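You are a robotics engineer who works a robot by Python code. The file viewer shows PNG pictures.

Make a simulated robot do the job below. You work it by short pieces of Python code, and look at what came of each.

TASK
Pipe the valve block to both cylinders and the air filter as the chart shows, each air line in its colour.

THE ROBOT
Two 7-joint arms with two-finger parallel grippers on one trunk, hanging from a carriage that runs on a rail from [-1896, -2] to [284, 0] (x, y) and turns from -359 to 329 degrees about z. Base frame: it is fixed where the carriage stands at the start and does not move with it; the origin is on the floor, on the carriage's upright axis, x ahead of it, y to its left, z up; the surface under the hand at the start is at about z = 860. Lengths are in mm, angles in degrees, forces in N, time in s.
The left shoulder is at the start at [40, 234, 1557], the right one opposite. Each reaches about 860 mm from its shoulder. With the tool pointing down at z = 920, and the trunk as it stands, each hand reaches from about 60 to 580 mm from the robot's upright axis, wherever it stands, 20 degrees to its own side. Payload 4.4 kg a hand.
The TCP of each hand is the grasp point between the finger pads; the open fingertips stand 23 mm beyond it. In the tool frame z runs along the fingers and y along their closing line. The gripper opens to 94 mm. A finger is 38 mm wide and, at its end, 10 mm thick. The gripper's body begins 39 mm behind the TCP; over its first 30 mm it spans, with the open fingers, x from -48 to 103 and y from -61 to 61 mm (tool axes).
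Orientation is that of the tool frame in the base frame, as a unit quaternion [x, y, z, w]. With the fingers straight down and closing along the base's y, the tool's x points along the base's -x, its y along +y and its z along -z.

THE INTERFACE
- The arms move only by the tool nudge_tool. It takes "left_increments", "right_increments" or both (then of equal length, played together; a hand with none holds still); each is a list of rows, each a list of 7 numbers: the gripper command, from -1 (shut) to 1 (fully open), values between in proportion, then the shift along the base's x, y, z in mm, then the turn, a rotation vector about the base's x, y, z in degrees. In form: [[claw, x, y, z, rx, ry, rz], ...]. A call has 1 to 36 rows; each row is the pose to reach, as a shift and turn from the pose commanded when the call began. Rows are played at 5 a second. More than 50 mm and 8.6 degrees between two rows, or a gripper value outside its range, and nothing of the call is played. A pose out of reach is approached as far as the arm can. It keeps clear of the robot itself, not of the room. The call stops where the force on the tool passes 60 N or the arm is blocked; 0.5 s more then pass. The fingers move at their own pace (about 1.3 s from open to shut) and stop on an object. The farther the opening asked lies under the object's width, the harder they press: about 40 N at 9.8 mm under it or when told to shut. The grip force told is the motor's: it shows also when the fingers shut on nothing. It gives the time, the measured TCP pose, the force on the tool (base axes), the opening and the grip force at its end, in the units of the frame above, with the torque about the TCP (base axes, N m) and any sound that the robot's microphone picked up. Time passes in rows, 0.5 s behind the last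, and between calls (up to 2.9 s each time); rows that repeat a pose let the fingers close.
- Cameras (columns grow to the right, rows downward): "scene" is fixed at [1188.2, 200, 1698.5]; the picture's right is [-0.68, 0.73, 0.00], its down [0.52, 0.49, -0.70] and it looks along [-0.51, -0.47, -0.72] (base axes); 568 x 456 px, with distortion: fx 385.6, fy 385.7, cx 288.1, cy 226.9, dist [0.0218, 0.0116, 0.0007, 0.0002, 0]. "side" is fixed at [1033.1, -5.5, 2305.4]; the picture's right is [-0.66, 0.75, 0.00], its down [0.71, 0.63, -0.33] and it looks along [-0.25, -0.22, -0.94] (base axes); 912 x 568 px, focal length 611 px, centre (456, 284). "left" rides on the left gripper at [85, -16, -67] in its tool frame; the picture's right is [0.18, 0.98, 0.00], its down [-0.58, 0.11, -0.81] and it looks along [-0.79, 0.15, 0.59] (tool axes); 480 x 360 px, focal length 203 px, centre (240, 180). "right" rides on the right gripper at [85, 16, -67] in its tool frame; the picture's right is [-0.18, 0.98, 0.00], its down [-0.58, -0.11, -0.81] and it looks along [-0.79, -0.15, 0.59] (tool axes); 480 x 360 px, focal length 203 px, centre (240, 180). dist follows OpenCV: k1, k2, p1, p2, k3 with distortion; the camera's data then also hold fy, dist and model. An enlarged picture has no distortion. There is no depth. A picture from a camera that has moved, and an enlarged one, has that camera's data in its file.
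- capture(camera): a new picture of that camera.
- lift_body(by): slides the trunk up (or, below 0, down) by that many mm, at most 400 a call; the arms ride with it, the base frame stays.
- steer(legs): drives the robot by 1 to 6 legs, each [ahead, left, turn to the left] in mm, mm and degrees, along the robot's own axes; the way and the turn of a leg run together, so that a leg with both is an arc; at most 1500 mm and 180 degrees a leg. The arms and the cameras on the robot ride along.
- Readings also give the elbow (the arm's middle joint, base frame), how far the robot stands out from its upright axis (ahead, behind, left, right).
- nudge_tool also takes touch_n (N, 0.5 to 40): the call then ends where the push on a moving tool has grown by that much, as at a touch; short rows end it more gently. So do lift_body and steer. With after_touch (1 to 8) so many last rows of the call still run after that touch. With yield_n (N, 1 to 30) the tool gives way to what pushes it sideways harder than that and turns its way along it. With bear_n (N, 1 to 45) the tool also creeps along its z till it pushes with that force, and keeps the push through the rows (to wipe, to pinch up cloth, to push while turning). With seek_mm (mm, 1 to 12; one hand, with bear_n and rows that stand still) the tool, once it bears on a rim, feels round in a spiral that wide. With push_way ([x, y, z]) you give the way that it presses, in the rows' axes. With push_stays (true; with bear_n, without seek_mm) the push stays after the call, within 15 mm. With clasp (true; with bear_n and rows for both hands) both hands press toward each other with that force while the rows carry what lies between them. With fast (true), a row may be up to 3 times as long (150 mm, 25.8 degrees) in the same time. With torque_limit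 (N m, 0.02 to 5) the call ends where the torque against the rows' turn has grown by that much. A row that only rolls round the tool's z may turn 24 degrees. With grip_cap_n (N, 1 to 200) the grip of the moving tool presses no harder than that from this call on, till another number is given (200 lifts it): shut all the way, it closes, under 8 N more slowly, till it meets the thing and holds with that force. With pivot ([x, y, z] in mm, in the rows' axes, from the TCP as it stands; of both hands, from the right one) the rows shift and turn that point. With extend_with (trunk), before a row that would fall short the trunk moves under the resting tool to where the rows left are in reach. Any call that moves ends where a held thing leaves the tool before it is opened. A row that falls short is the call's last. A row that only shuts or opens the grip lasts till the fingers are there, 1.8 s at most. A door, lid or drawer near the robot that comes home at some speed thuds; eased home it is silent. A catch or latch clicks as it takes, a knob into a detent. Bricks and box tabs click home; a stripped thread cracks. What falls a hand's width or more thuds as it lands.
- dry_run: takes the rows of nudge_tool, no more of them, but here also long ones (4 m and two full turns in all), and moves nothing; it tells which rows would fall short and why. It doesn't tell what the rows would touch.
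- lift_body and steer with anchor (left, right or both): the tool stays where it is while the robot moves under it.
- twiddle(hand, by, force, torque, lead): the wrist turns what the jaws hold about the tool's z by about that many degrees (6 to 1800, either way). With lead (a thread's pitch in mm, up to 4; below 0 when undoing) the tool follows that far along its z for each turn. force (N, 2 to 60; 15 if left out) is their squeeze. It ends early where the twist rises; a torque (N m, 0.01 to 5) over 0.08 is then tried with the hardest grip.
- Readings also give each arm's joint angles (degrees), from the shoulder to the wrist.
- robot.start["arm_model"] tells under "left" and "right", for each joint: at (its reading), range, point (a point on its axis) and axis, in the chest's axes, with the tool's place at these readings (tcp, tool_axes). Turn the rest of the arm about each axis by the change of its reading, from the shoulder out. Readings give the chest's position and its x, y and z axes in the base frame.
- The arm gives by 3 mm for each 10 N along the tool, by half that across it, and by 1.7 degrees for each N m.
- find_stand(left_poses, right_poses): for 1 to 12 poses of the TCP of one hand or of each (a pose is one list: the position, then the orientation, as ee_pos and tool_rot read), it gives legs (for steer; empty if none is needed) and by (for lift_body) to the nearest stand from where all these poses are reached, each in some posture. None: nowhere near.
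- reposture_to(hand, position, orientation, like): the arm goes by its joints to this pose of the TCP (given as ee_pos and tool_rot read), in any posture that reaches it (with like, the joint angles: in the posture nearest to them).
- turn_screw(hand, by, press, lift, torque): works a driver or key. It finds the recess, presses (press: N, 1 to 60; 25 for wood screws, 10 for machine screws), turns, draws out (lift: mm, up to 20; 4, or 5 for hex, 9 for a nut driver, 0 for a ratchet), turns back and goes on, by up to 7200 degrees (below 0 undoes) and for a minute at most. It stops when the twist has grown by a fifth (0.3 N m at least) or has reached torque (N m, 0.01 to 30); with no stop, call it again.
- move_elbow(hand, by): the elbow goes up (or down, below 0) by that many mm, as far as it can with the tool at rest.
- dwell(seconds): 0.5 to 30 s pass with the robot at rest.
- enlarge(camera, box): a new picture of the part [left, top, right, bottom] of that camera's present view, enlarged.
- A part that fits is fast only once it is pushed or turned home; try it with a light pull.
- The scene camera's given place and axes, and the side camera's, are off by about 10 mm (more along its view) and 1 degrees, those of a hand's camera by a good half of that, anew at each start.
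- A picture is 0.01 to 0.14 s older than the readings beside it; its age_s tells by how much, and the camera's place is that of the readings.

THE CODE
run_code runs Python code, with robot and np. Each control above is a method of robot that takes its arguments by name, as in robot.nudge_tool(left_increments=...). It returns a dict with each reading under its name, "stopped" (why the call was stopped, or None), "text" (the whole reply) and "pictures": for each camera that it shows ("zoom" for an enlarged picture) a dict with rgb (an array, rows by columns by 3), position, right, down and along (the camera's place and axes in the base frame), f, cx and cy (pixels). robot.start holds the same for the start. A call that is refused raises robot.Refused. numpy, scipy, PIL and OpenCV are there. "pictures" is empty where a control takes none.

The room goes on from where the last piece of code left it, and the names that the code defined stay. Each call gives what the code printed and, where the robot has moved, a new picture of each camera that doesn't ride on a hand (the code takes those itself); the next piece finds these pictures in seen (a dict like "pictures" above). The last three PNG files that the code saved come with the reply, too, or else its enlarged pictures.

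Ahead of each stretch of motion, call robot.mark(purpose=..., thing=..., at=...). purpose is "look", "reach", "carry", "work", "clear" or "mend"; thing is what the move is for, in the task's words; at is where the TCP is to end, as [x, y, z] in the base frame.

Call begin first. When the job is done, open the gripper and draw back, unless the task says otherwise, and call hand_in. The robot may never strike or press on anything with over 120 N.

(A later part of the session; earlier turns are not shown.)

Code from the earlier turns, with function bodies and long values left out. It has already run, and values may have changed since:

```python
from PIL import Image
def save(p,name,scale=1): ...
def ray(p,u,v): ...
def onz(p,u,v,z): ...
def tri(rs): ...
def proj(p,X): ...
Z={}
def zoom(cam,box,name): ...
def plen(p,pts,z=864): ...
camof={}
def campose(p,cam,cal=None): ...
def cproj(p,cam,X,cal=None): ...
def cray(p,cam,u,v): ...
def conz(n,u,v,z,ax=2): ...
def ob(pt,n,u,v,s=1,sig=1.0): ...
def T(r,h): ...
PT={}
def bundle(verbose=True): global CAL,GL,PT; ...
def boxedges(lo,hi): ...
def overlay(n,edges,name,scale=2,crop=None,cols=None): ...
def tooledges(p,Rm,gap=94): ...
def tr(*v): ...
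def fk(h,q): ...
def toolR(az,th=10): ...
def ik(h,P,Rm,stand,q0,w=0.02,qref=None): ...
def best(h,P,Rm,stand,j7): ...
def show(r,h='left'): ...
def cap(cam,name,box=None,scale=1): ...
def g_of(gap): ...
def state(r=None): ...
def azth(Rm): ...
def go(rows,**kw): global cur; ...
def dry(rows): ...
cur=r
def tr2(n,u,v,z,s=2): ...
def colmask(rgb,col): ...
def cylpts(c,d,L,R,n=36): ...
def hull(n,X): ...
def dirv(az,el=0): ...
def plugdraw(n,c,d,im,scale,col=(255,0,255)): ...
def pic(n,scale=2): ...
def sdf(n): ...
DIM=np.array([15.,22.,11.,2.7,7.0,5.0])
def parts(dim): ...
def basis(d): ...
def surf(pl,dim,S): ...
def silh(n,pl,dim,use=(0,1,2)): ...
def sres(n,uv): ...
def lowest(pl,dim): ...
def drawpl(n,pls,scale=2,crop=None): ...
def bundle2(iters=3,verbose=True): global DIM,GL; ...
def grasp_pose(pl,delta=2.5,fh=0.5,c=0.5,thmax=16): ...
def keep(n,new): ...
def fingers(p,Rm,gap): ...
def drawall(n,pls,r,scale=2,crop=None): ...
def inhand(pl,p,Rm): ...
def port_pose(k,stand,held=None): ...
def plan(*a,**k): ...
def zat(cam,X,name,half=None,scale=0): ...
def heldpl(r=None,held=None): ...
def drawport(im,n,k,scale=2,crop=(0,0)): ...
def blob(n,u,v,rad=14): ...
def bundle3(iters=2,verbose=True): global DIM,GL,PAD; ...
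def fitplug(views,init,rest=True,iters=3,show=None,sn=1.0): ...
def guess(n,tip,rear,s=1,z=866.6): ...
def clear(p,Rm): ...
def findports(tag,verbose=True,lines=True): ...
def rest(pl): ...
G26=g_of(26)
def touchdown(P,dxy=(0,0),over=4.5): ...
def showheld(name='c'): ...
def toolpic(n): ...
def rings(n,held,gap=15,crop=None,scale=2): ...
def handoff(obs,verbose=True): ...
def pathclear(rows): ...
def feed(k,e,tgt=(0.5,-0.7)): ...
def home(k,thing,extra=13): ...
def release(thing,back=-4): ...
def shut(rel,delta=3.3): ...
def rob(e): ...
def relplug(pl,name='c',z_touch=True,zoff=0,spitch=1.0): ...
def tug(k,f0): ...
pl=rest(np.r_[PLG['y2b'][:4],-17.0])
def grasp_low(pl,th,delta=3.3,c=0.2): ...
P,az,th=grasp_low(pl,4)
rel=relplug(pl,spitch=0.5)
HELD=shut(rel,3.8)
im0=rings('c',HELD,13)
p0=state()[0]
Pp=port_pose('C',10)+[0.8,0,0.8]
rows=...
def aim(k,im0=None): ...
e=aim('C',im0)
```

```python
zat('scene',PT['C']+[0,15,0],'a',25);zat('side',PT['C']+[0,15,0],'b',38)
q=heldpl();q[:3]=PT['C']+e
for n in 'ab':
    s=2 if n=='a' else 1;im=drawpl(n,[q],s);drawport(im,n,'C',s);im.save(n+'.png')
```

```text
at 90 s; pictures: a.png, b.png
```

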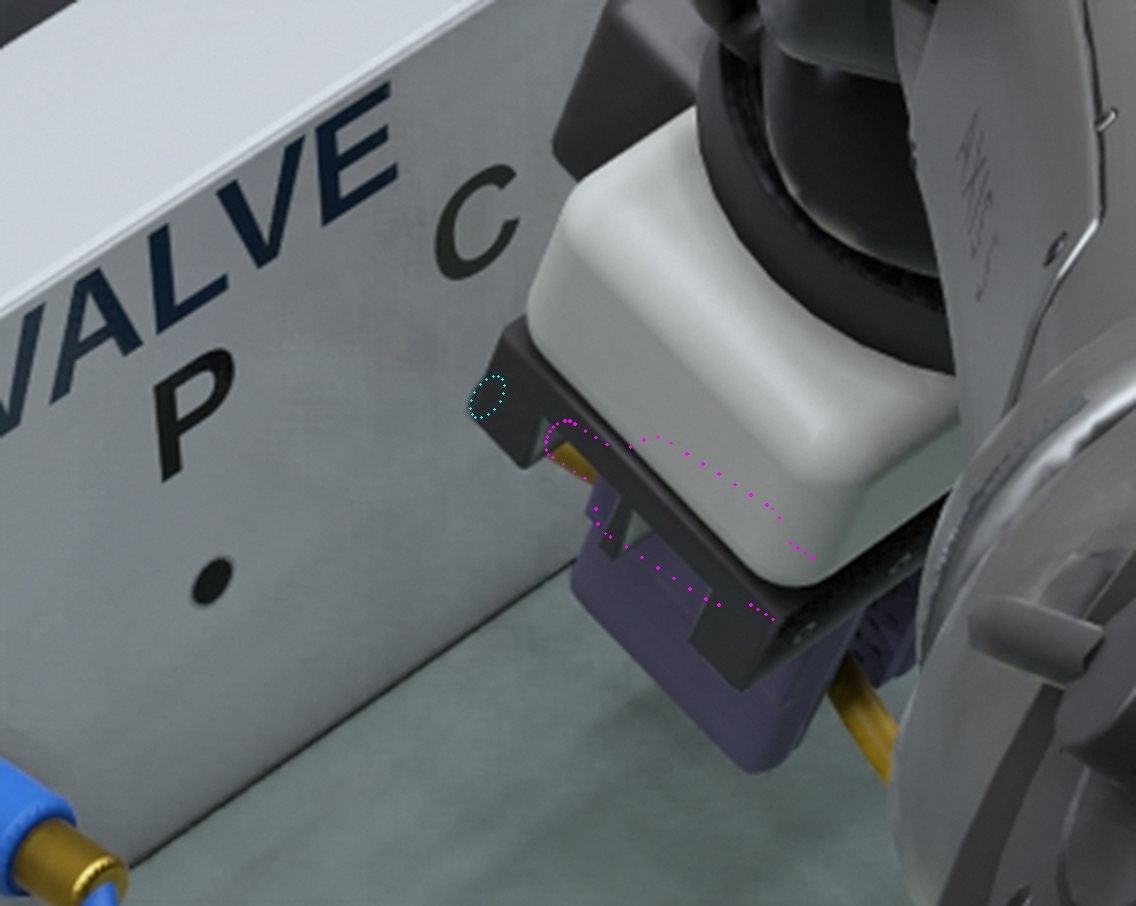

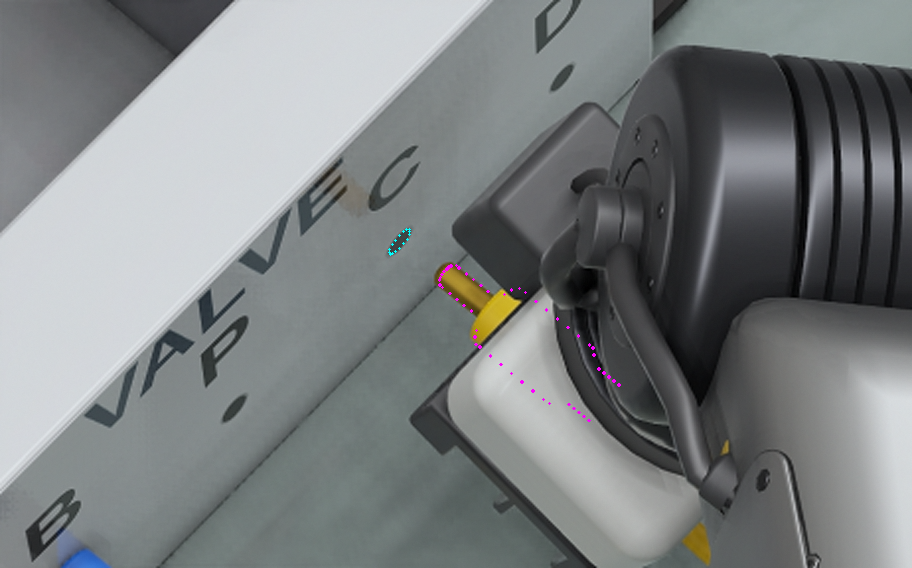

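```python
e[1]-=1.2
d=feed('C',e,(-0.1,0.8))
if d>7: r=home('C','long yellow air line, push home in valve port C')
e2=aim('C')
```

```text
t 92.0 stopped stopped in row 5 (left hand): the force on the tool changed by as much as was asked; the commanded pose now lies on the row's line, as far along as the tool got pos [583.1, -427.4, 910.5] F [0.0, -0.2, -0.3] Tq [0.02, -0.02, 0.03] gap 13.3 gf 40.1 q [-0.5, 49.0, -34.9, 104.3, 23.2, -60.0, 48.7] el [772.4, -126.9, 1172.2]
   az,th [-89.75, 21.1] roll 0.04 rows 9 chest z 1428.2
    ["left joints allow a turn about the tool's z of: [290.0, -190.0]", "stopped in row 5 (left hand): the force on the tool changed by as much as was asked; the commanded pose now lies on the row's line, as far along as the tool got"]
depth 1.6
[('D', [2.5, 6.2], np.float64(0.89))]
reading: tip - port [ 1.7 -0.8  1.2]  picture pose: [ 0.3 -1.5  0.8]
hand true - picture pose [-0.25, 0.46, -0.55, -0.0, 0.0, -0.0] res [-0.0, 0.0]
camera: tip - port [ 0.  -1.1  0.3]
at 92 s; pictures: scene, side, c.png
```

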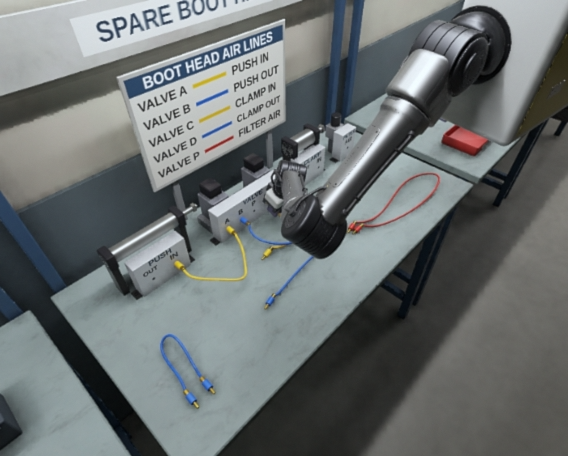

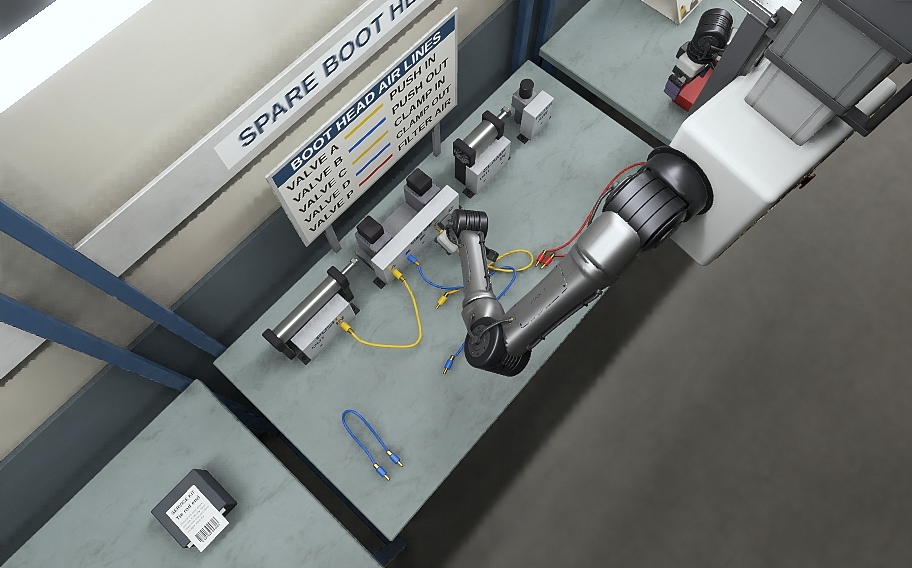

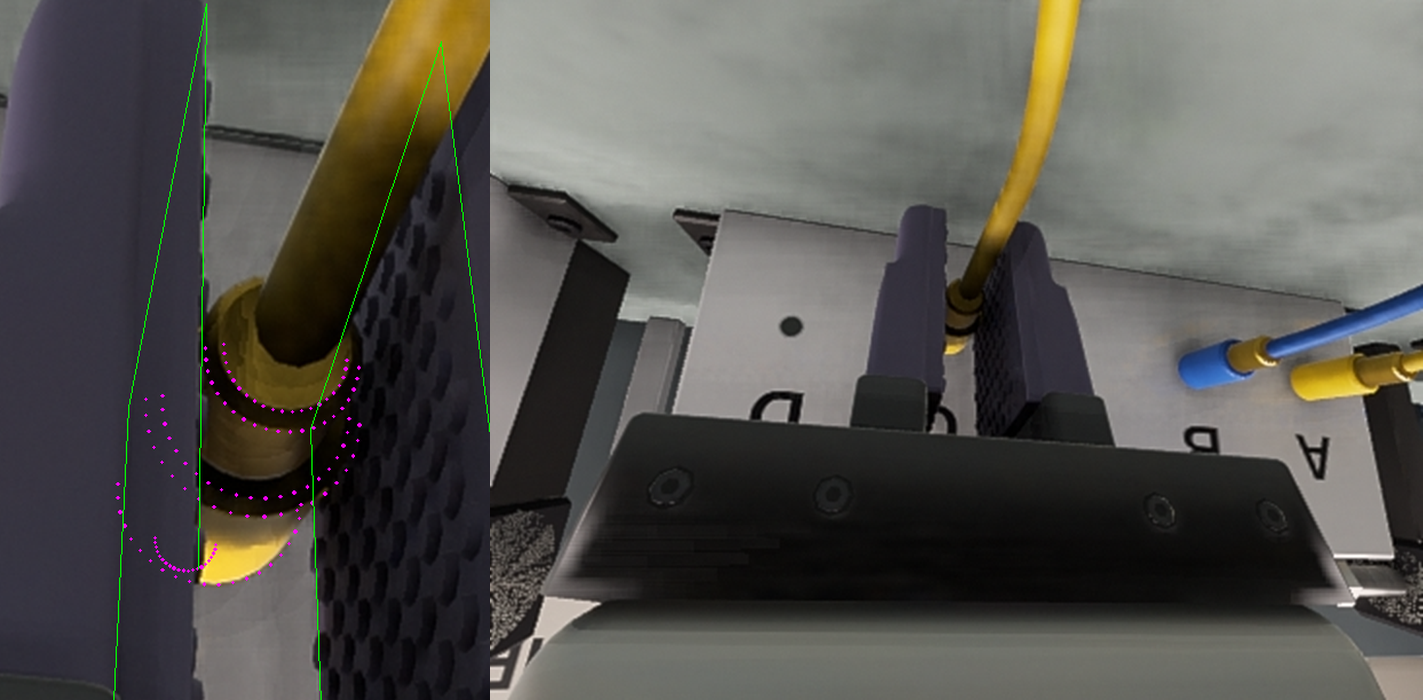

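```python
y0=state()[0][1]
go([[-1,0,-y,0.3,0,0,0] for y in (3,6,9,11.5,13.5,15)],touch_n=7);d=y0-state()[0][1]+2.3;print('depth',d)
if d>7: r=home('C','long yellow air line, push home in valve port C')
e2=aim('C')
```

```text
t 93.5 stopped stopped in row 5 (left hand): the force on the tool changed by as much as was asked; the commanded pose now lies on the row's line, as far along as the tool got pos [582.2, -435.8, 911.4] F [-1.6, 1.6, 0.6] Tq [-0.02, 0.01, -0.03] gap 13.3 gf 40.1 q [0.7, 48.6, -34.9, 103.3, 24.0, -60.1, 47.8] el [773.0, -133.7, 1168.8]
   az,th [-89.84, 21.03] roll -0.03 rows 6 chest z 1429.8
    ["left joints allow a turn about the tool's z of: [290.0, -190.0]", "stopped in row 5 (left hand): the force on the tool changed by as much as was asked; the commanded pose now lies on the row's line, as far along as the tool got"]
depth 10.700000000000035
t 94.6 stopped None pos [582.9, -440.3, 911.3] F [-0.6, 16.3, 5.3] Tq [-0.09, 0.03, -0.03] gap 13.3 gf 40.3 q [2.0, 48.1, -35.1, 102.2, 24.8, -60.3, 46.8] el [766.1, -137.5, 1162.3]
   az,th [-89.92, 20.86] roll -0.01 rows 5 chest z 1429.3
    ["left joints allow a turn about the tool's z of: [290.0, -190.0]", 'heard: snap']
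tip - port [  1.3 -13.6   1.8]
[('P', [2.5, 6.6], np.float64(0.91)), ('D', [5.0, 7.7], np.float64(0.93))]
reading: tip - port [  1.3 -13.6   1.8]  picture pose: [  0.5 -14.5   1.1]
hand true - picture pose [-0.49, 0.38, -0.63, -0.0, 0.0, -0.0] res [-0.0, 0.0, -0.0, 0.0]
camera: tip - port [  0.  -14.1   0.4]
at 95 s; pictures: scene, side, c.png
```

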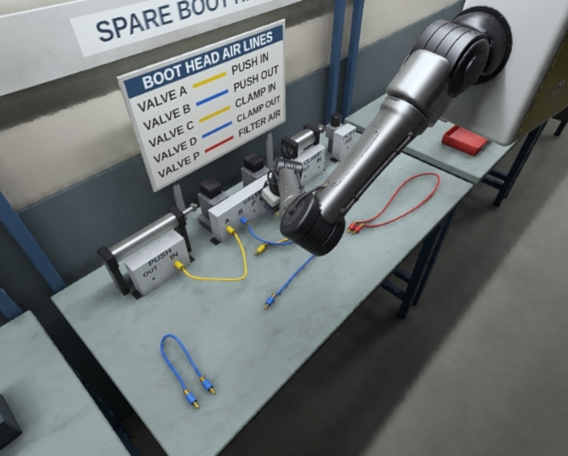

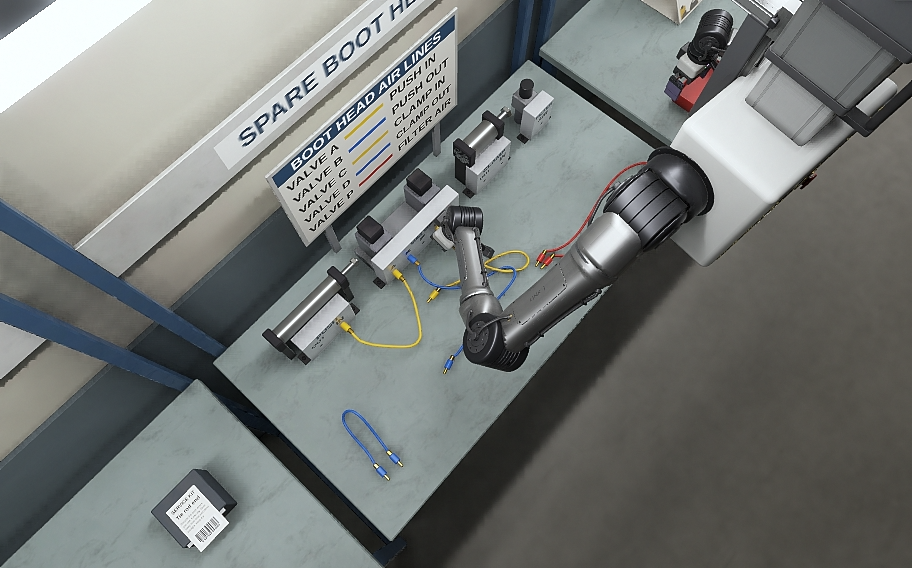

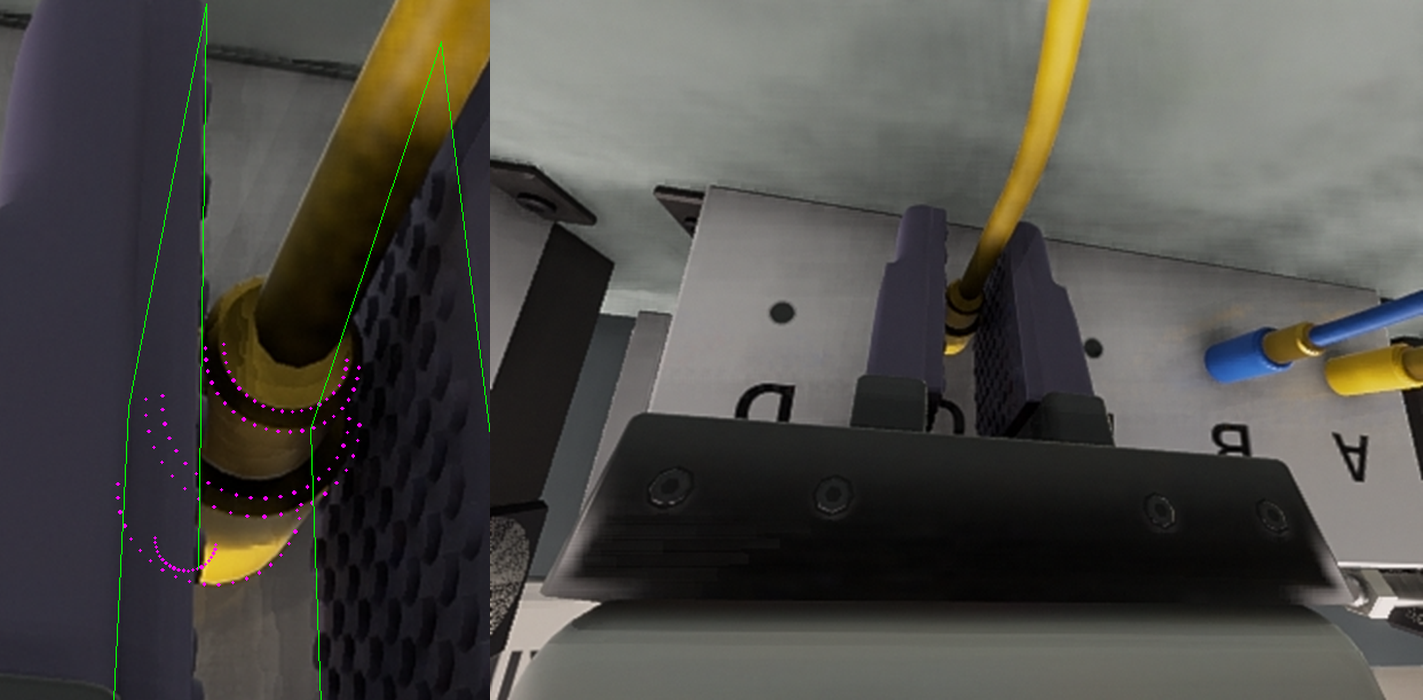

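```python
tug('C',17.5)
zat('side',(690,-290,866),'b',90,1);zat('scene',(720,-310,866),'a',55,2)
```

```text
t 95.7 stopped None pos [582.9, -440.3, 911.1] F [-0.2, -5.8, -3.3] Tq [0.05, 0.01, -0.03] gap 13.3 gf 40.2 q [1.2, 48.2, -34.9, 102.6, 24.2, -60.0, 47.3] el [771.5, -134.1, 1169.7]
   az,th [-89.84, 21.19] roll -0.03 rows 5 chest z 1429.9
    ["left joints allow a turn about the tool's z of: [290.0, -190.0]"]
tip - port [  1.4 -13.7   1.8]
at 96 s; pictures: scene, side, b.png, a.png
```

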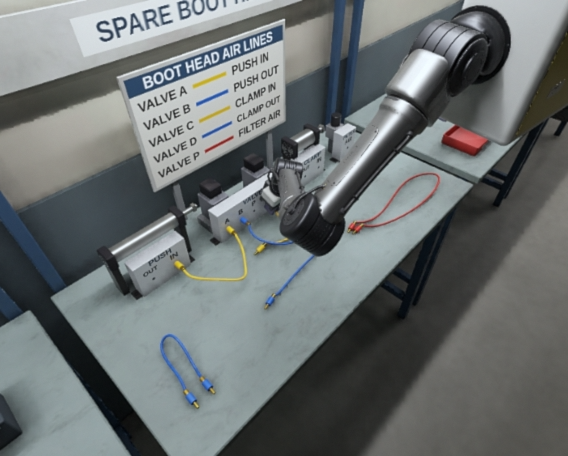

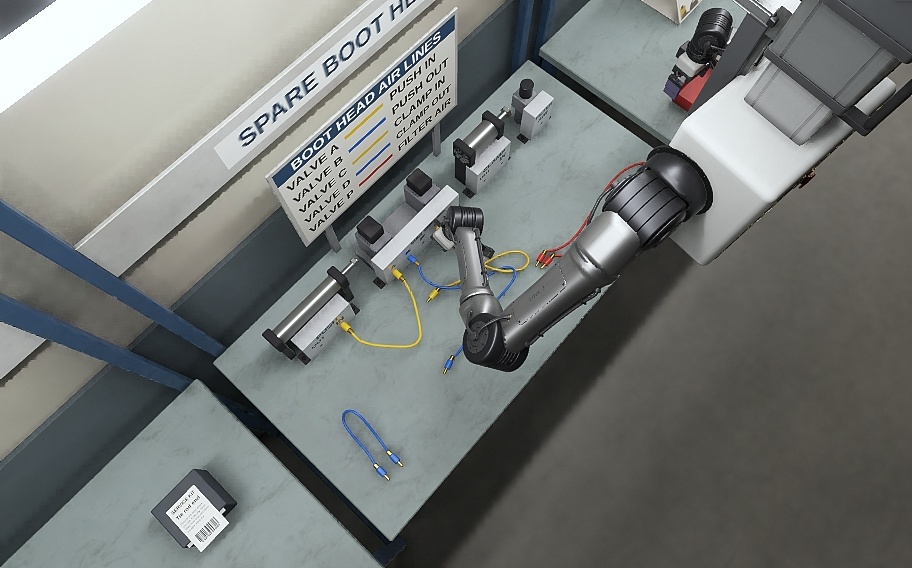

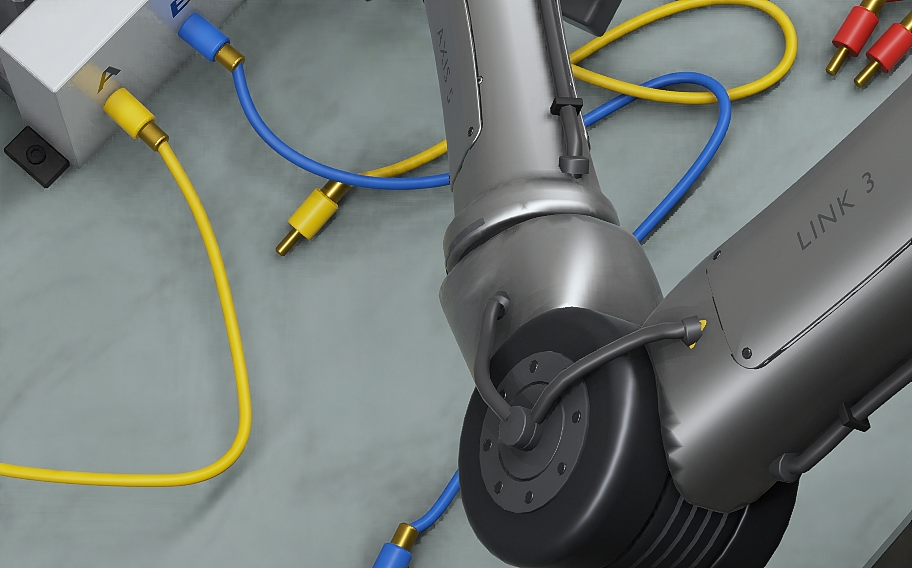

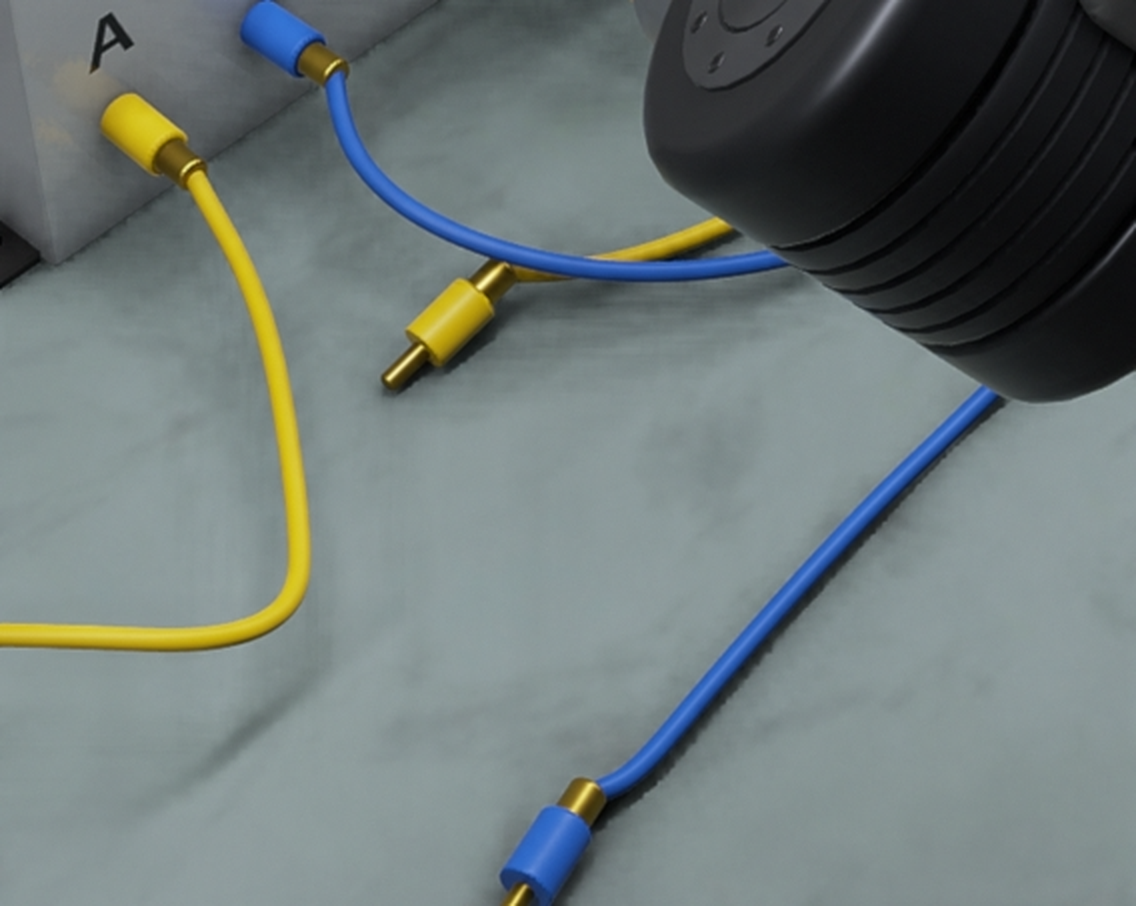

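```python
keep('a','t1');keep('b','t2')
def densify(P,n=200):
    P=np.array(P,float);s=np.r_[0,np.cumsum(np.linalg.norm(np.diff(P,axis=0),axis=1))];from scipy.interpolate import CubicSpline
    return CubicSpline(s,P)(np.linspace(0,s[-1],n))
def curve3(n1,c1,n2,c2):
    D=densify(c2);R2=[cray(Z[n2],camof[n2],*x) for x in D];out=[]
    for x in c1:
        r1=cray(Z[n1],camof[n1],*x);c=[tri([r1,r2]) for r2 in R2];c=[(e[0],X) for X,e in c if 858<X[2]<1000]
        if c: e_,X=min(c,key=lambda t:t[0]);out.append(X);print(X,round(e_,1))
    return out
b_side=[(237,68),(245,103),(270,140),(300,162),(340,177),(390,183),(447,180)]
b_scene=np.array([(334,82),(345,130),(375,180),(430,222),(500,250),(580,267),(660,271),(720,268),(780,259)])/2
curve3('t2',b_side,'t1',b_scene)
zat('scene',(720,-360,866),'a',28);zat('side',(720,-360,866),'b',42)
pl=fitplug(['a','b'],guess('t2',(280,252),(340,183)),show='f.png')
zat('side',(530,-260,866),'c',45,1)
```

```text
[ 685.5 -438.1  897.1] 0.0
[ 697.7 -421.1  902.7] 0.0
[ 701.3 -401.9  892.8] 0.1
[ 698.9 -384.3  888.6] 0.0
[ 690.7 -365.5  884.9] 0.0
[ 675.3 -346.4  879.3] 0.0
[ 654.5 -327.3  876. ] 0.1
plug [ 734.6 -366.6  862.4   -1.   -14.8] hand offs [0. 0. 0.] low -0.4 rms 0.34
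at 96 s; pictures: f.png, c.png
```

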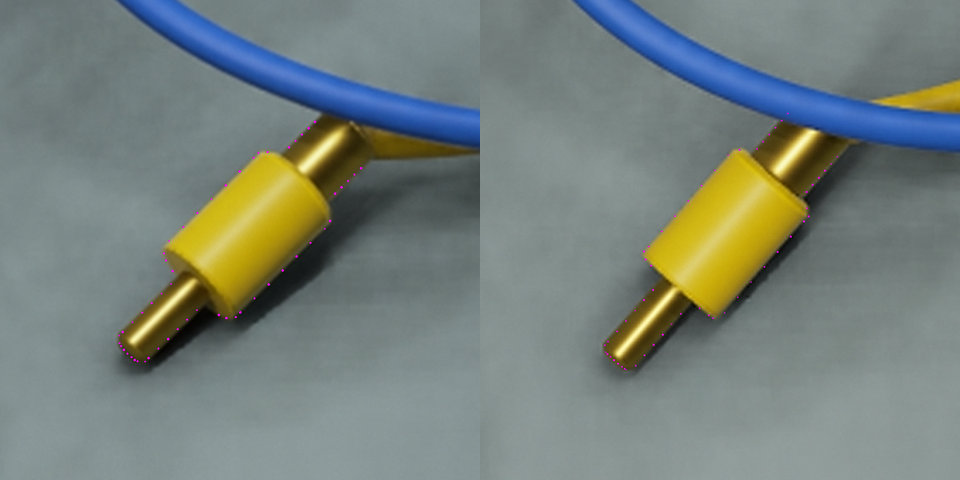

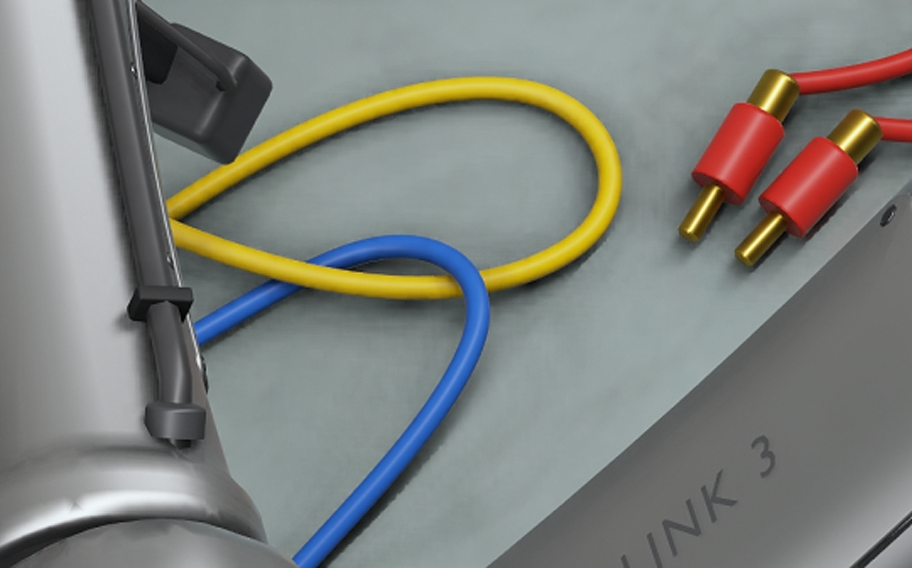

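```python
y_side=[(163,145),(180,178),(205,230),(225,290),(238,360),(245,420)]
y_scene=np.array([(197,178),(225,225),(255,290),(275,370),(290,460),(299,540),(290,600),(250,632)])/2
curve3('t2',y_side,'t1',y_scene)
pl=rest(pl);P,az,th=grasp_low(pl,4,delta=3.8);print(P,az,th)
release('long yellow air line, plug in valve port C',-3)
p0=state()[0];dn=dirv(az)
rows=plan([(p0+[0,16,34],-90,19),(p0+[50,60,58],-52,12),(P+30*dn+[-4,0,62],az-4,th),(P+30*dn+[0,0,35],az,th),(P+29*dn+[0,0,6],az,th)],smooth=0.02);dry(rows);print(pathclear(rows))
```

```text
[ 739.4 -436.8  899.7] 0.2
[ 747.4 -417.5  905.2] 0.0
[ 758.7 -390.5  905.2] 0.0
[ 765.6 -374.6  858.5] 0.0
[ 797.6 -332.   917.3] 0.0
[ 812.4 -315.6  890.6] 0.0
F above axis -5.5 TH 18.8
[ 695.3 -365.9  883.4] -1.0021230981739309 4
t 96.6 stopped None pos [583.7, -441.7, 911.8] F [-0.2, -0.4, -0.2] Tq [0.02, 0.0, 0.02] gap 26.6 gf 0.0 q [1.3, 48.3, -34.8, 102.4, 24.4, -59.9, 47.1] el [770.6, -134.5, 1167.0]
   az,th [-89.84, 21.19] roll -0.03 rows 3 chest z 1430.1
    ["left joints allow a turn about the tool's z of: [290.0, -190.0]"]
15 every row is in reach
{('box', 'valve'): 13.0, ('fing', 'valve'): 7.4}
at 97 s; pictures: scene, side
```

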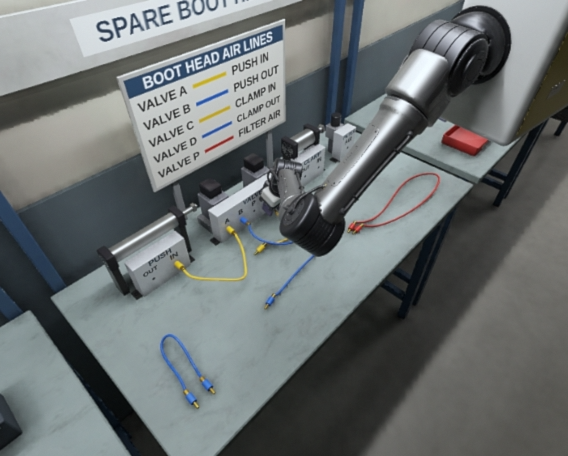

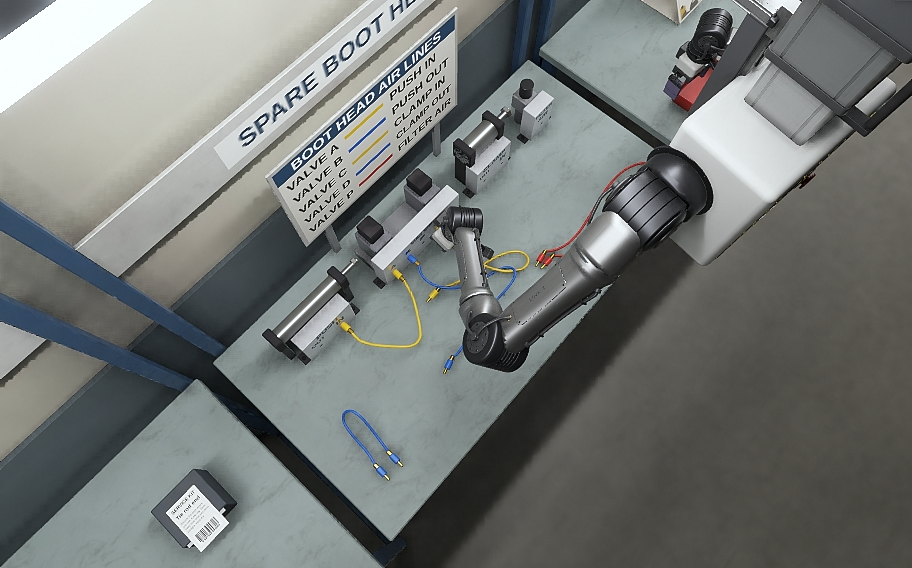

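```python
robot.mark(purpose='reach',thing='long yellow air line, second plug',at=list(P))
go(rows)
cap('left','c',None,2);zat('side',(620,-310,866),'b',80,1);zat('scene',(660,-330,866),'a',55,2)
```

```text
t 100.0 stopped None pos [726.2, -365.4, 886.8] F [0.2, -0.2, -1.1] Tq [-0.01, 0.0, 0.01] gap 26.6 gf 0.0 q [-15.0, 43.6, -4.9, 94.0, 37.7, -75.8, 104.1] el [769.6, -61.2, 1157.4]
   az,th [-0.9, 4.01] roll 0.38 rows 15 chest z 1429.9
    ["left joints allow a turn about the tool's z of: [300.0, -200.0]"]
at 100 s; pictures: scene, side, c.png, b.png, a.png
```

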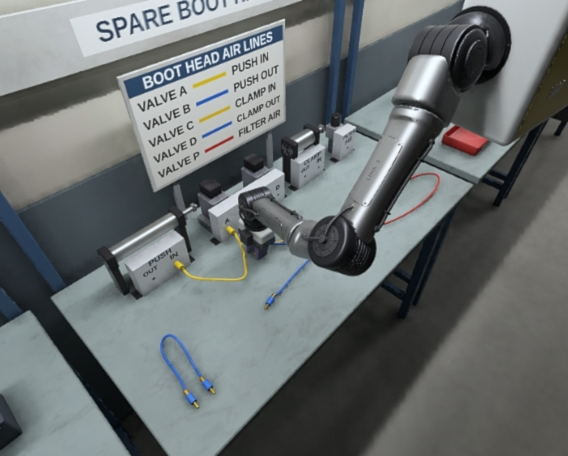

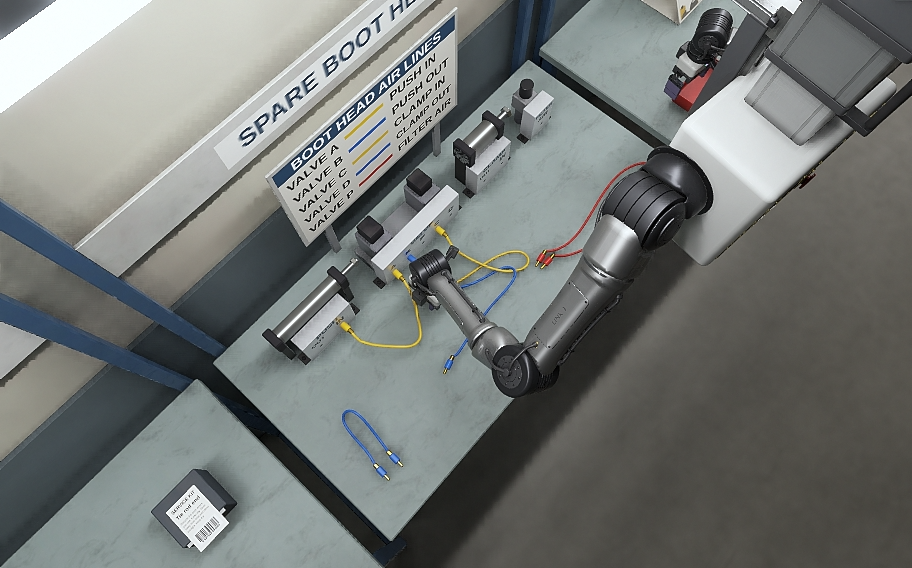

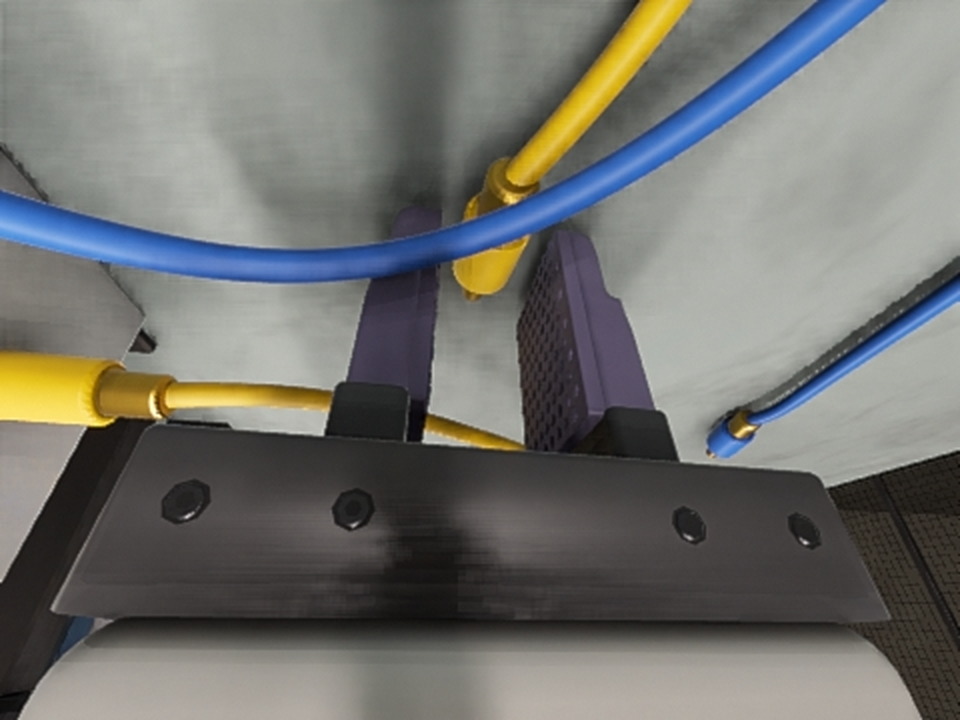

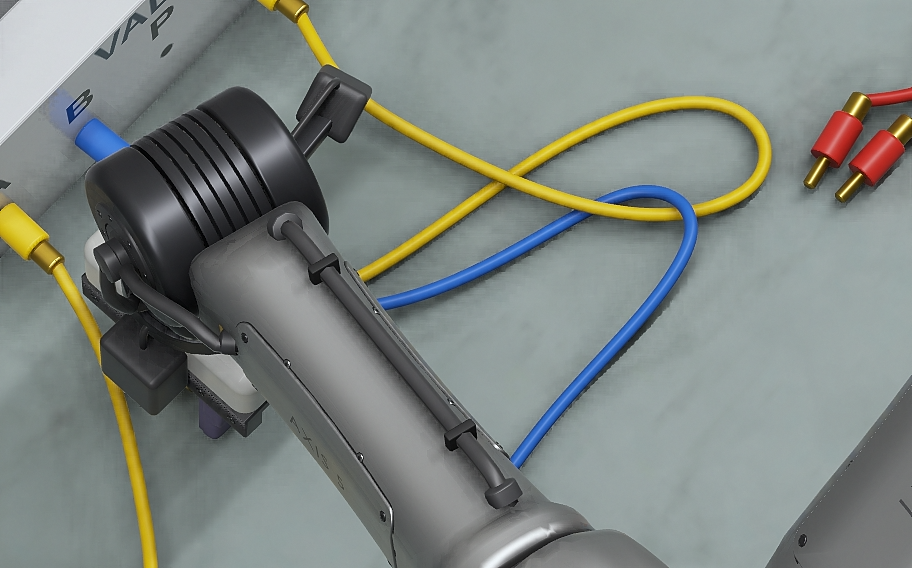

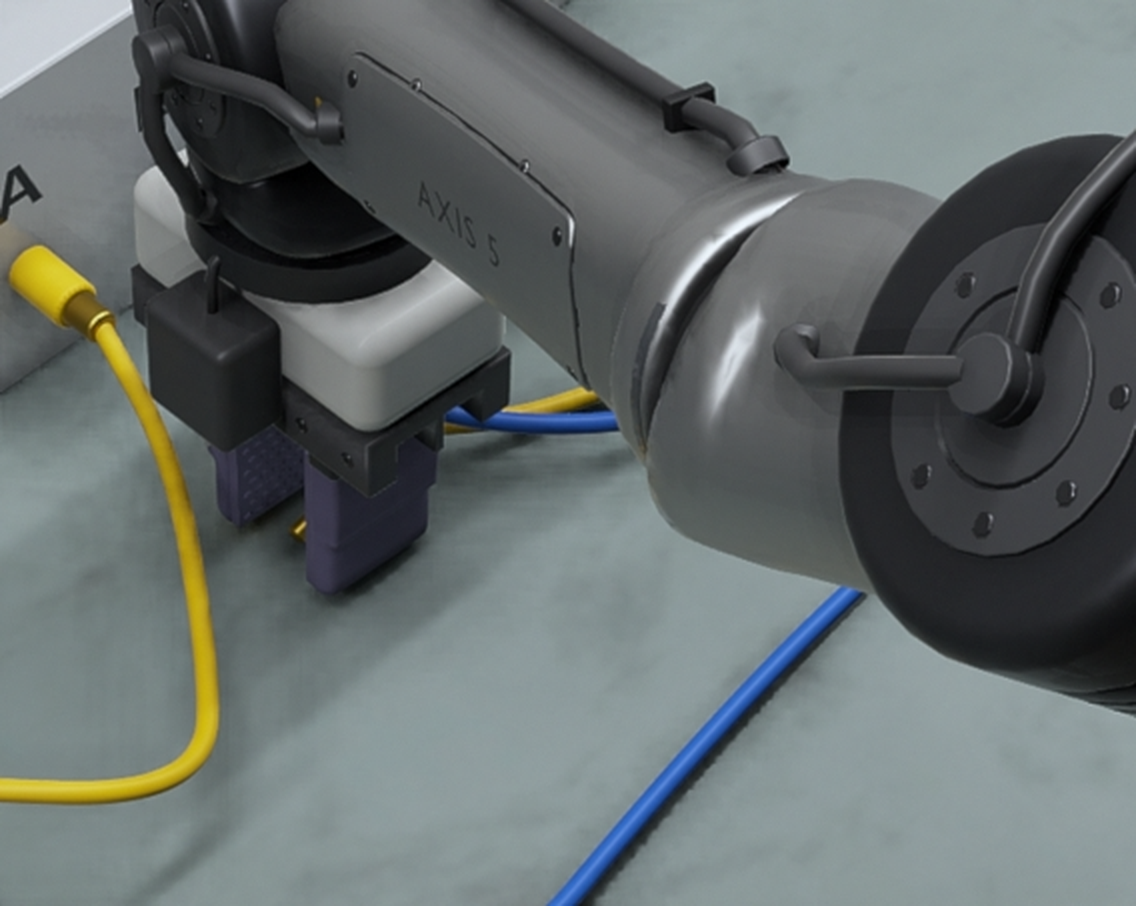

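```python
s=P-state()[0];print(s)
rows=[[G26,float(s[0]*f+1*f),float(s[1]*f),0,0,0,0] for f in (0.2,0.5,0.8,1.0)]
go(rows)
touchdown(P);rel=relplug(pl,spitch=0.7)
zat('scene',pl[:3]+[-20,0,15],'a',30);drawall('a',[pl],cur,2).save('a.png')
```

```text
[-30.9  -0.5  -3.4]
t 101.1 stopped None pos [696.4, -367.2, 887.4] F [3.8, 1.2, -0.3] Tq [0.01, 0.0, 0.05] gap 26.6 gf 0.1 q [-14.0, 41.5, -6.7, 96.6, 34.8, -78.1, 107.1] el [754.5, -62.6, 1145.4]
   az,th [-0.79, 4.13] roll 0.26 rows 4 chest z 1429.9
    ["left joints allow a turn about the tool's z of: [310.0, -130.0]"]
t 102.5 stopped stopped in row 4 (left hand): the force on the tool changed by as much as was asked; the commanded pose now lies on the row's line, as far along as the tool got pos [695.0, -367.4, 885.7] F [3.7, 0.3, 0.3] Tq [0.02, 0.0, 0.09] gap 26.6 gf 0.3 q [-13.8, 41.2, -6.8, 96.0, 34.7, -77.7, 106.8] el [756.8, -61.6, 1146.8]
   az,th [-0.68, 4.13] roll 0.14 rows 6 chest z 1429.8
    ["left joints allow a turn about the tool's z of: [310.0, -130.0]", "stopped in row 4 (left hand): the force on the tool changed by as much as was asked; the commanded pose now lies on the row's line, as far along as the tool got"]
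low corner z 861.8
plug [ 727.8 -372.8  865.1   -1.3  -14.7] edge 0.47 delta -5.2 lateral -5.6 F above axis -3.1 TH 18.8 yaw -0.6
at 103 s; pictures: scene, side, c.png, a.png
```

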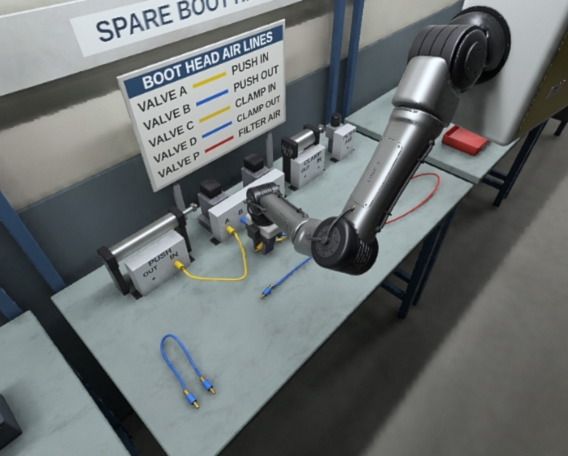

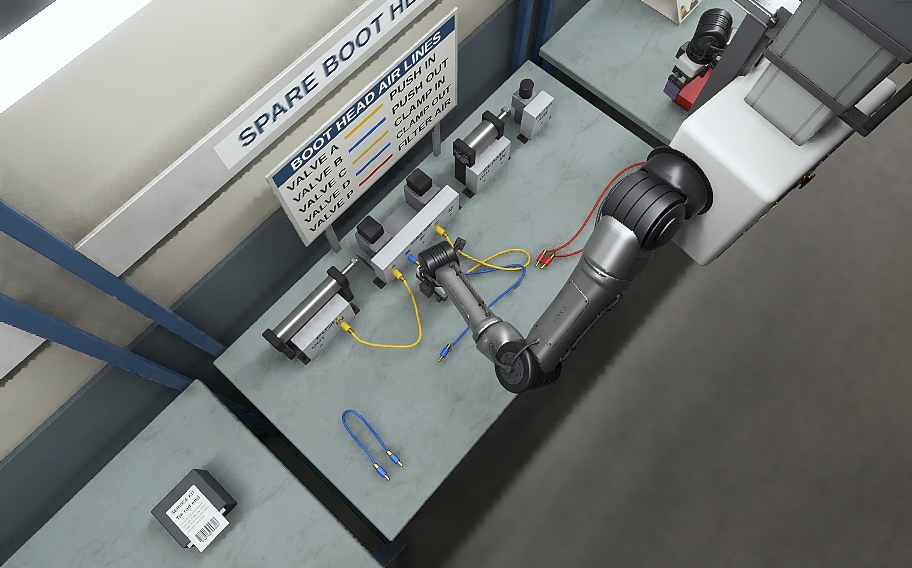

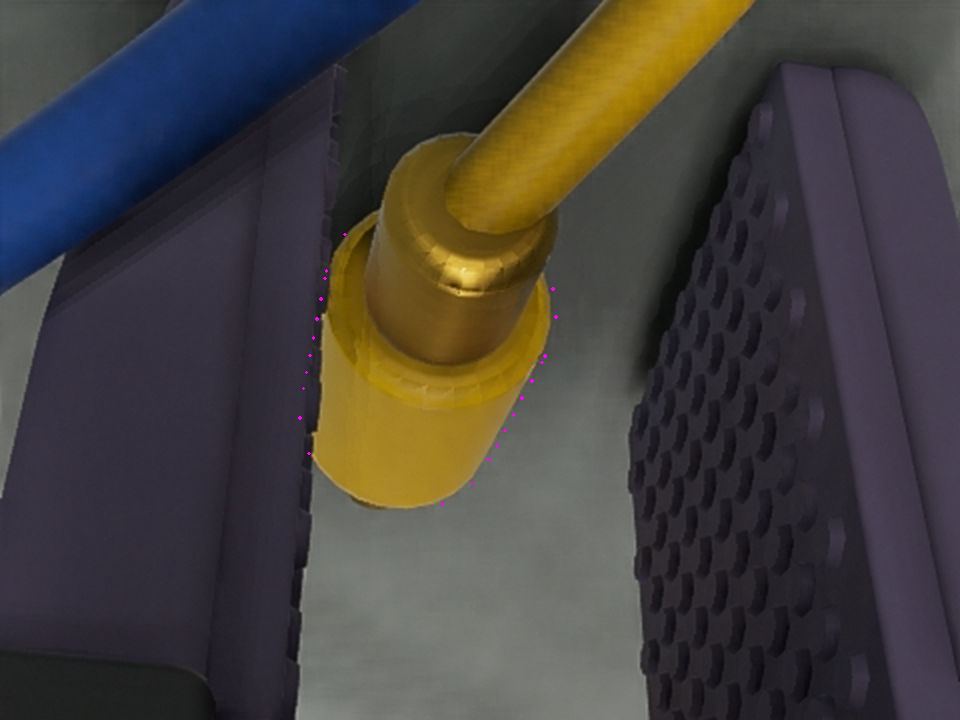

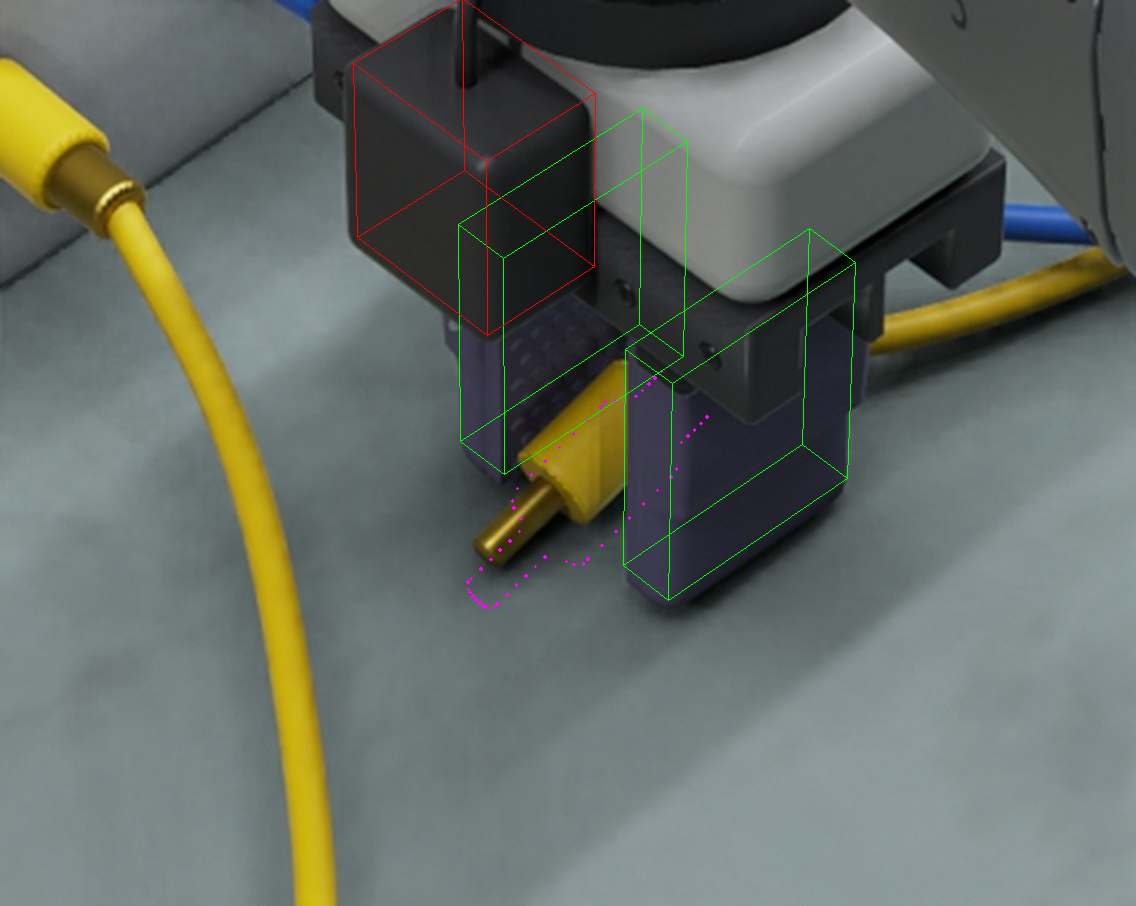

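```python
keep('a','u1');keep('c','u2');zat('side',pl[:3]+[-20,0,15],'b',42,1)
q=fitplug(['u1','u2'],rel[0]+[1,1,-2.5,0,0],show='f.png')
p,Rm=toolpic('u2');d=dirv(q[3],q[4]);F=state()[0]+Rm@[-18.7,0,22.6];print('delta by reading',(q[:3]-F)@d-DIM[0], p,state()[0])
```

```text
plug [ 728.4 -371.6  863.4    0.7  -13.1] hand offs [ 0.4  0.3 -0.1] low 0.1 rms 4.08
delta by reading -1.5431049787513658 [ 697.9 -366.5  885.6] [ 695.  -367.4  885.7]
at 103 s; pictures: b.png, f.png
```

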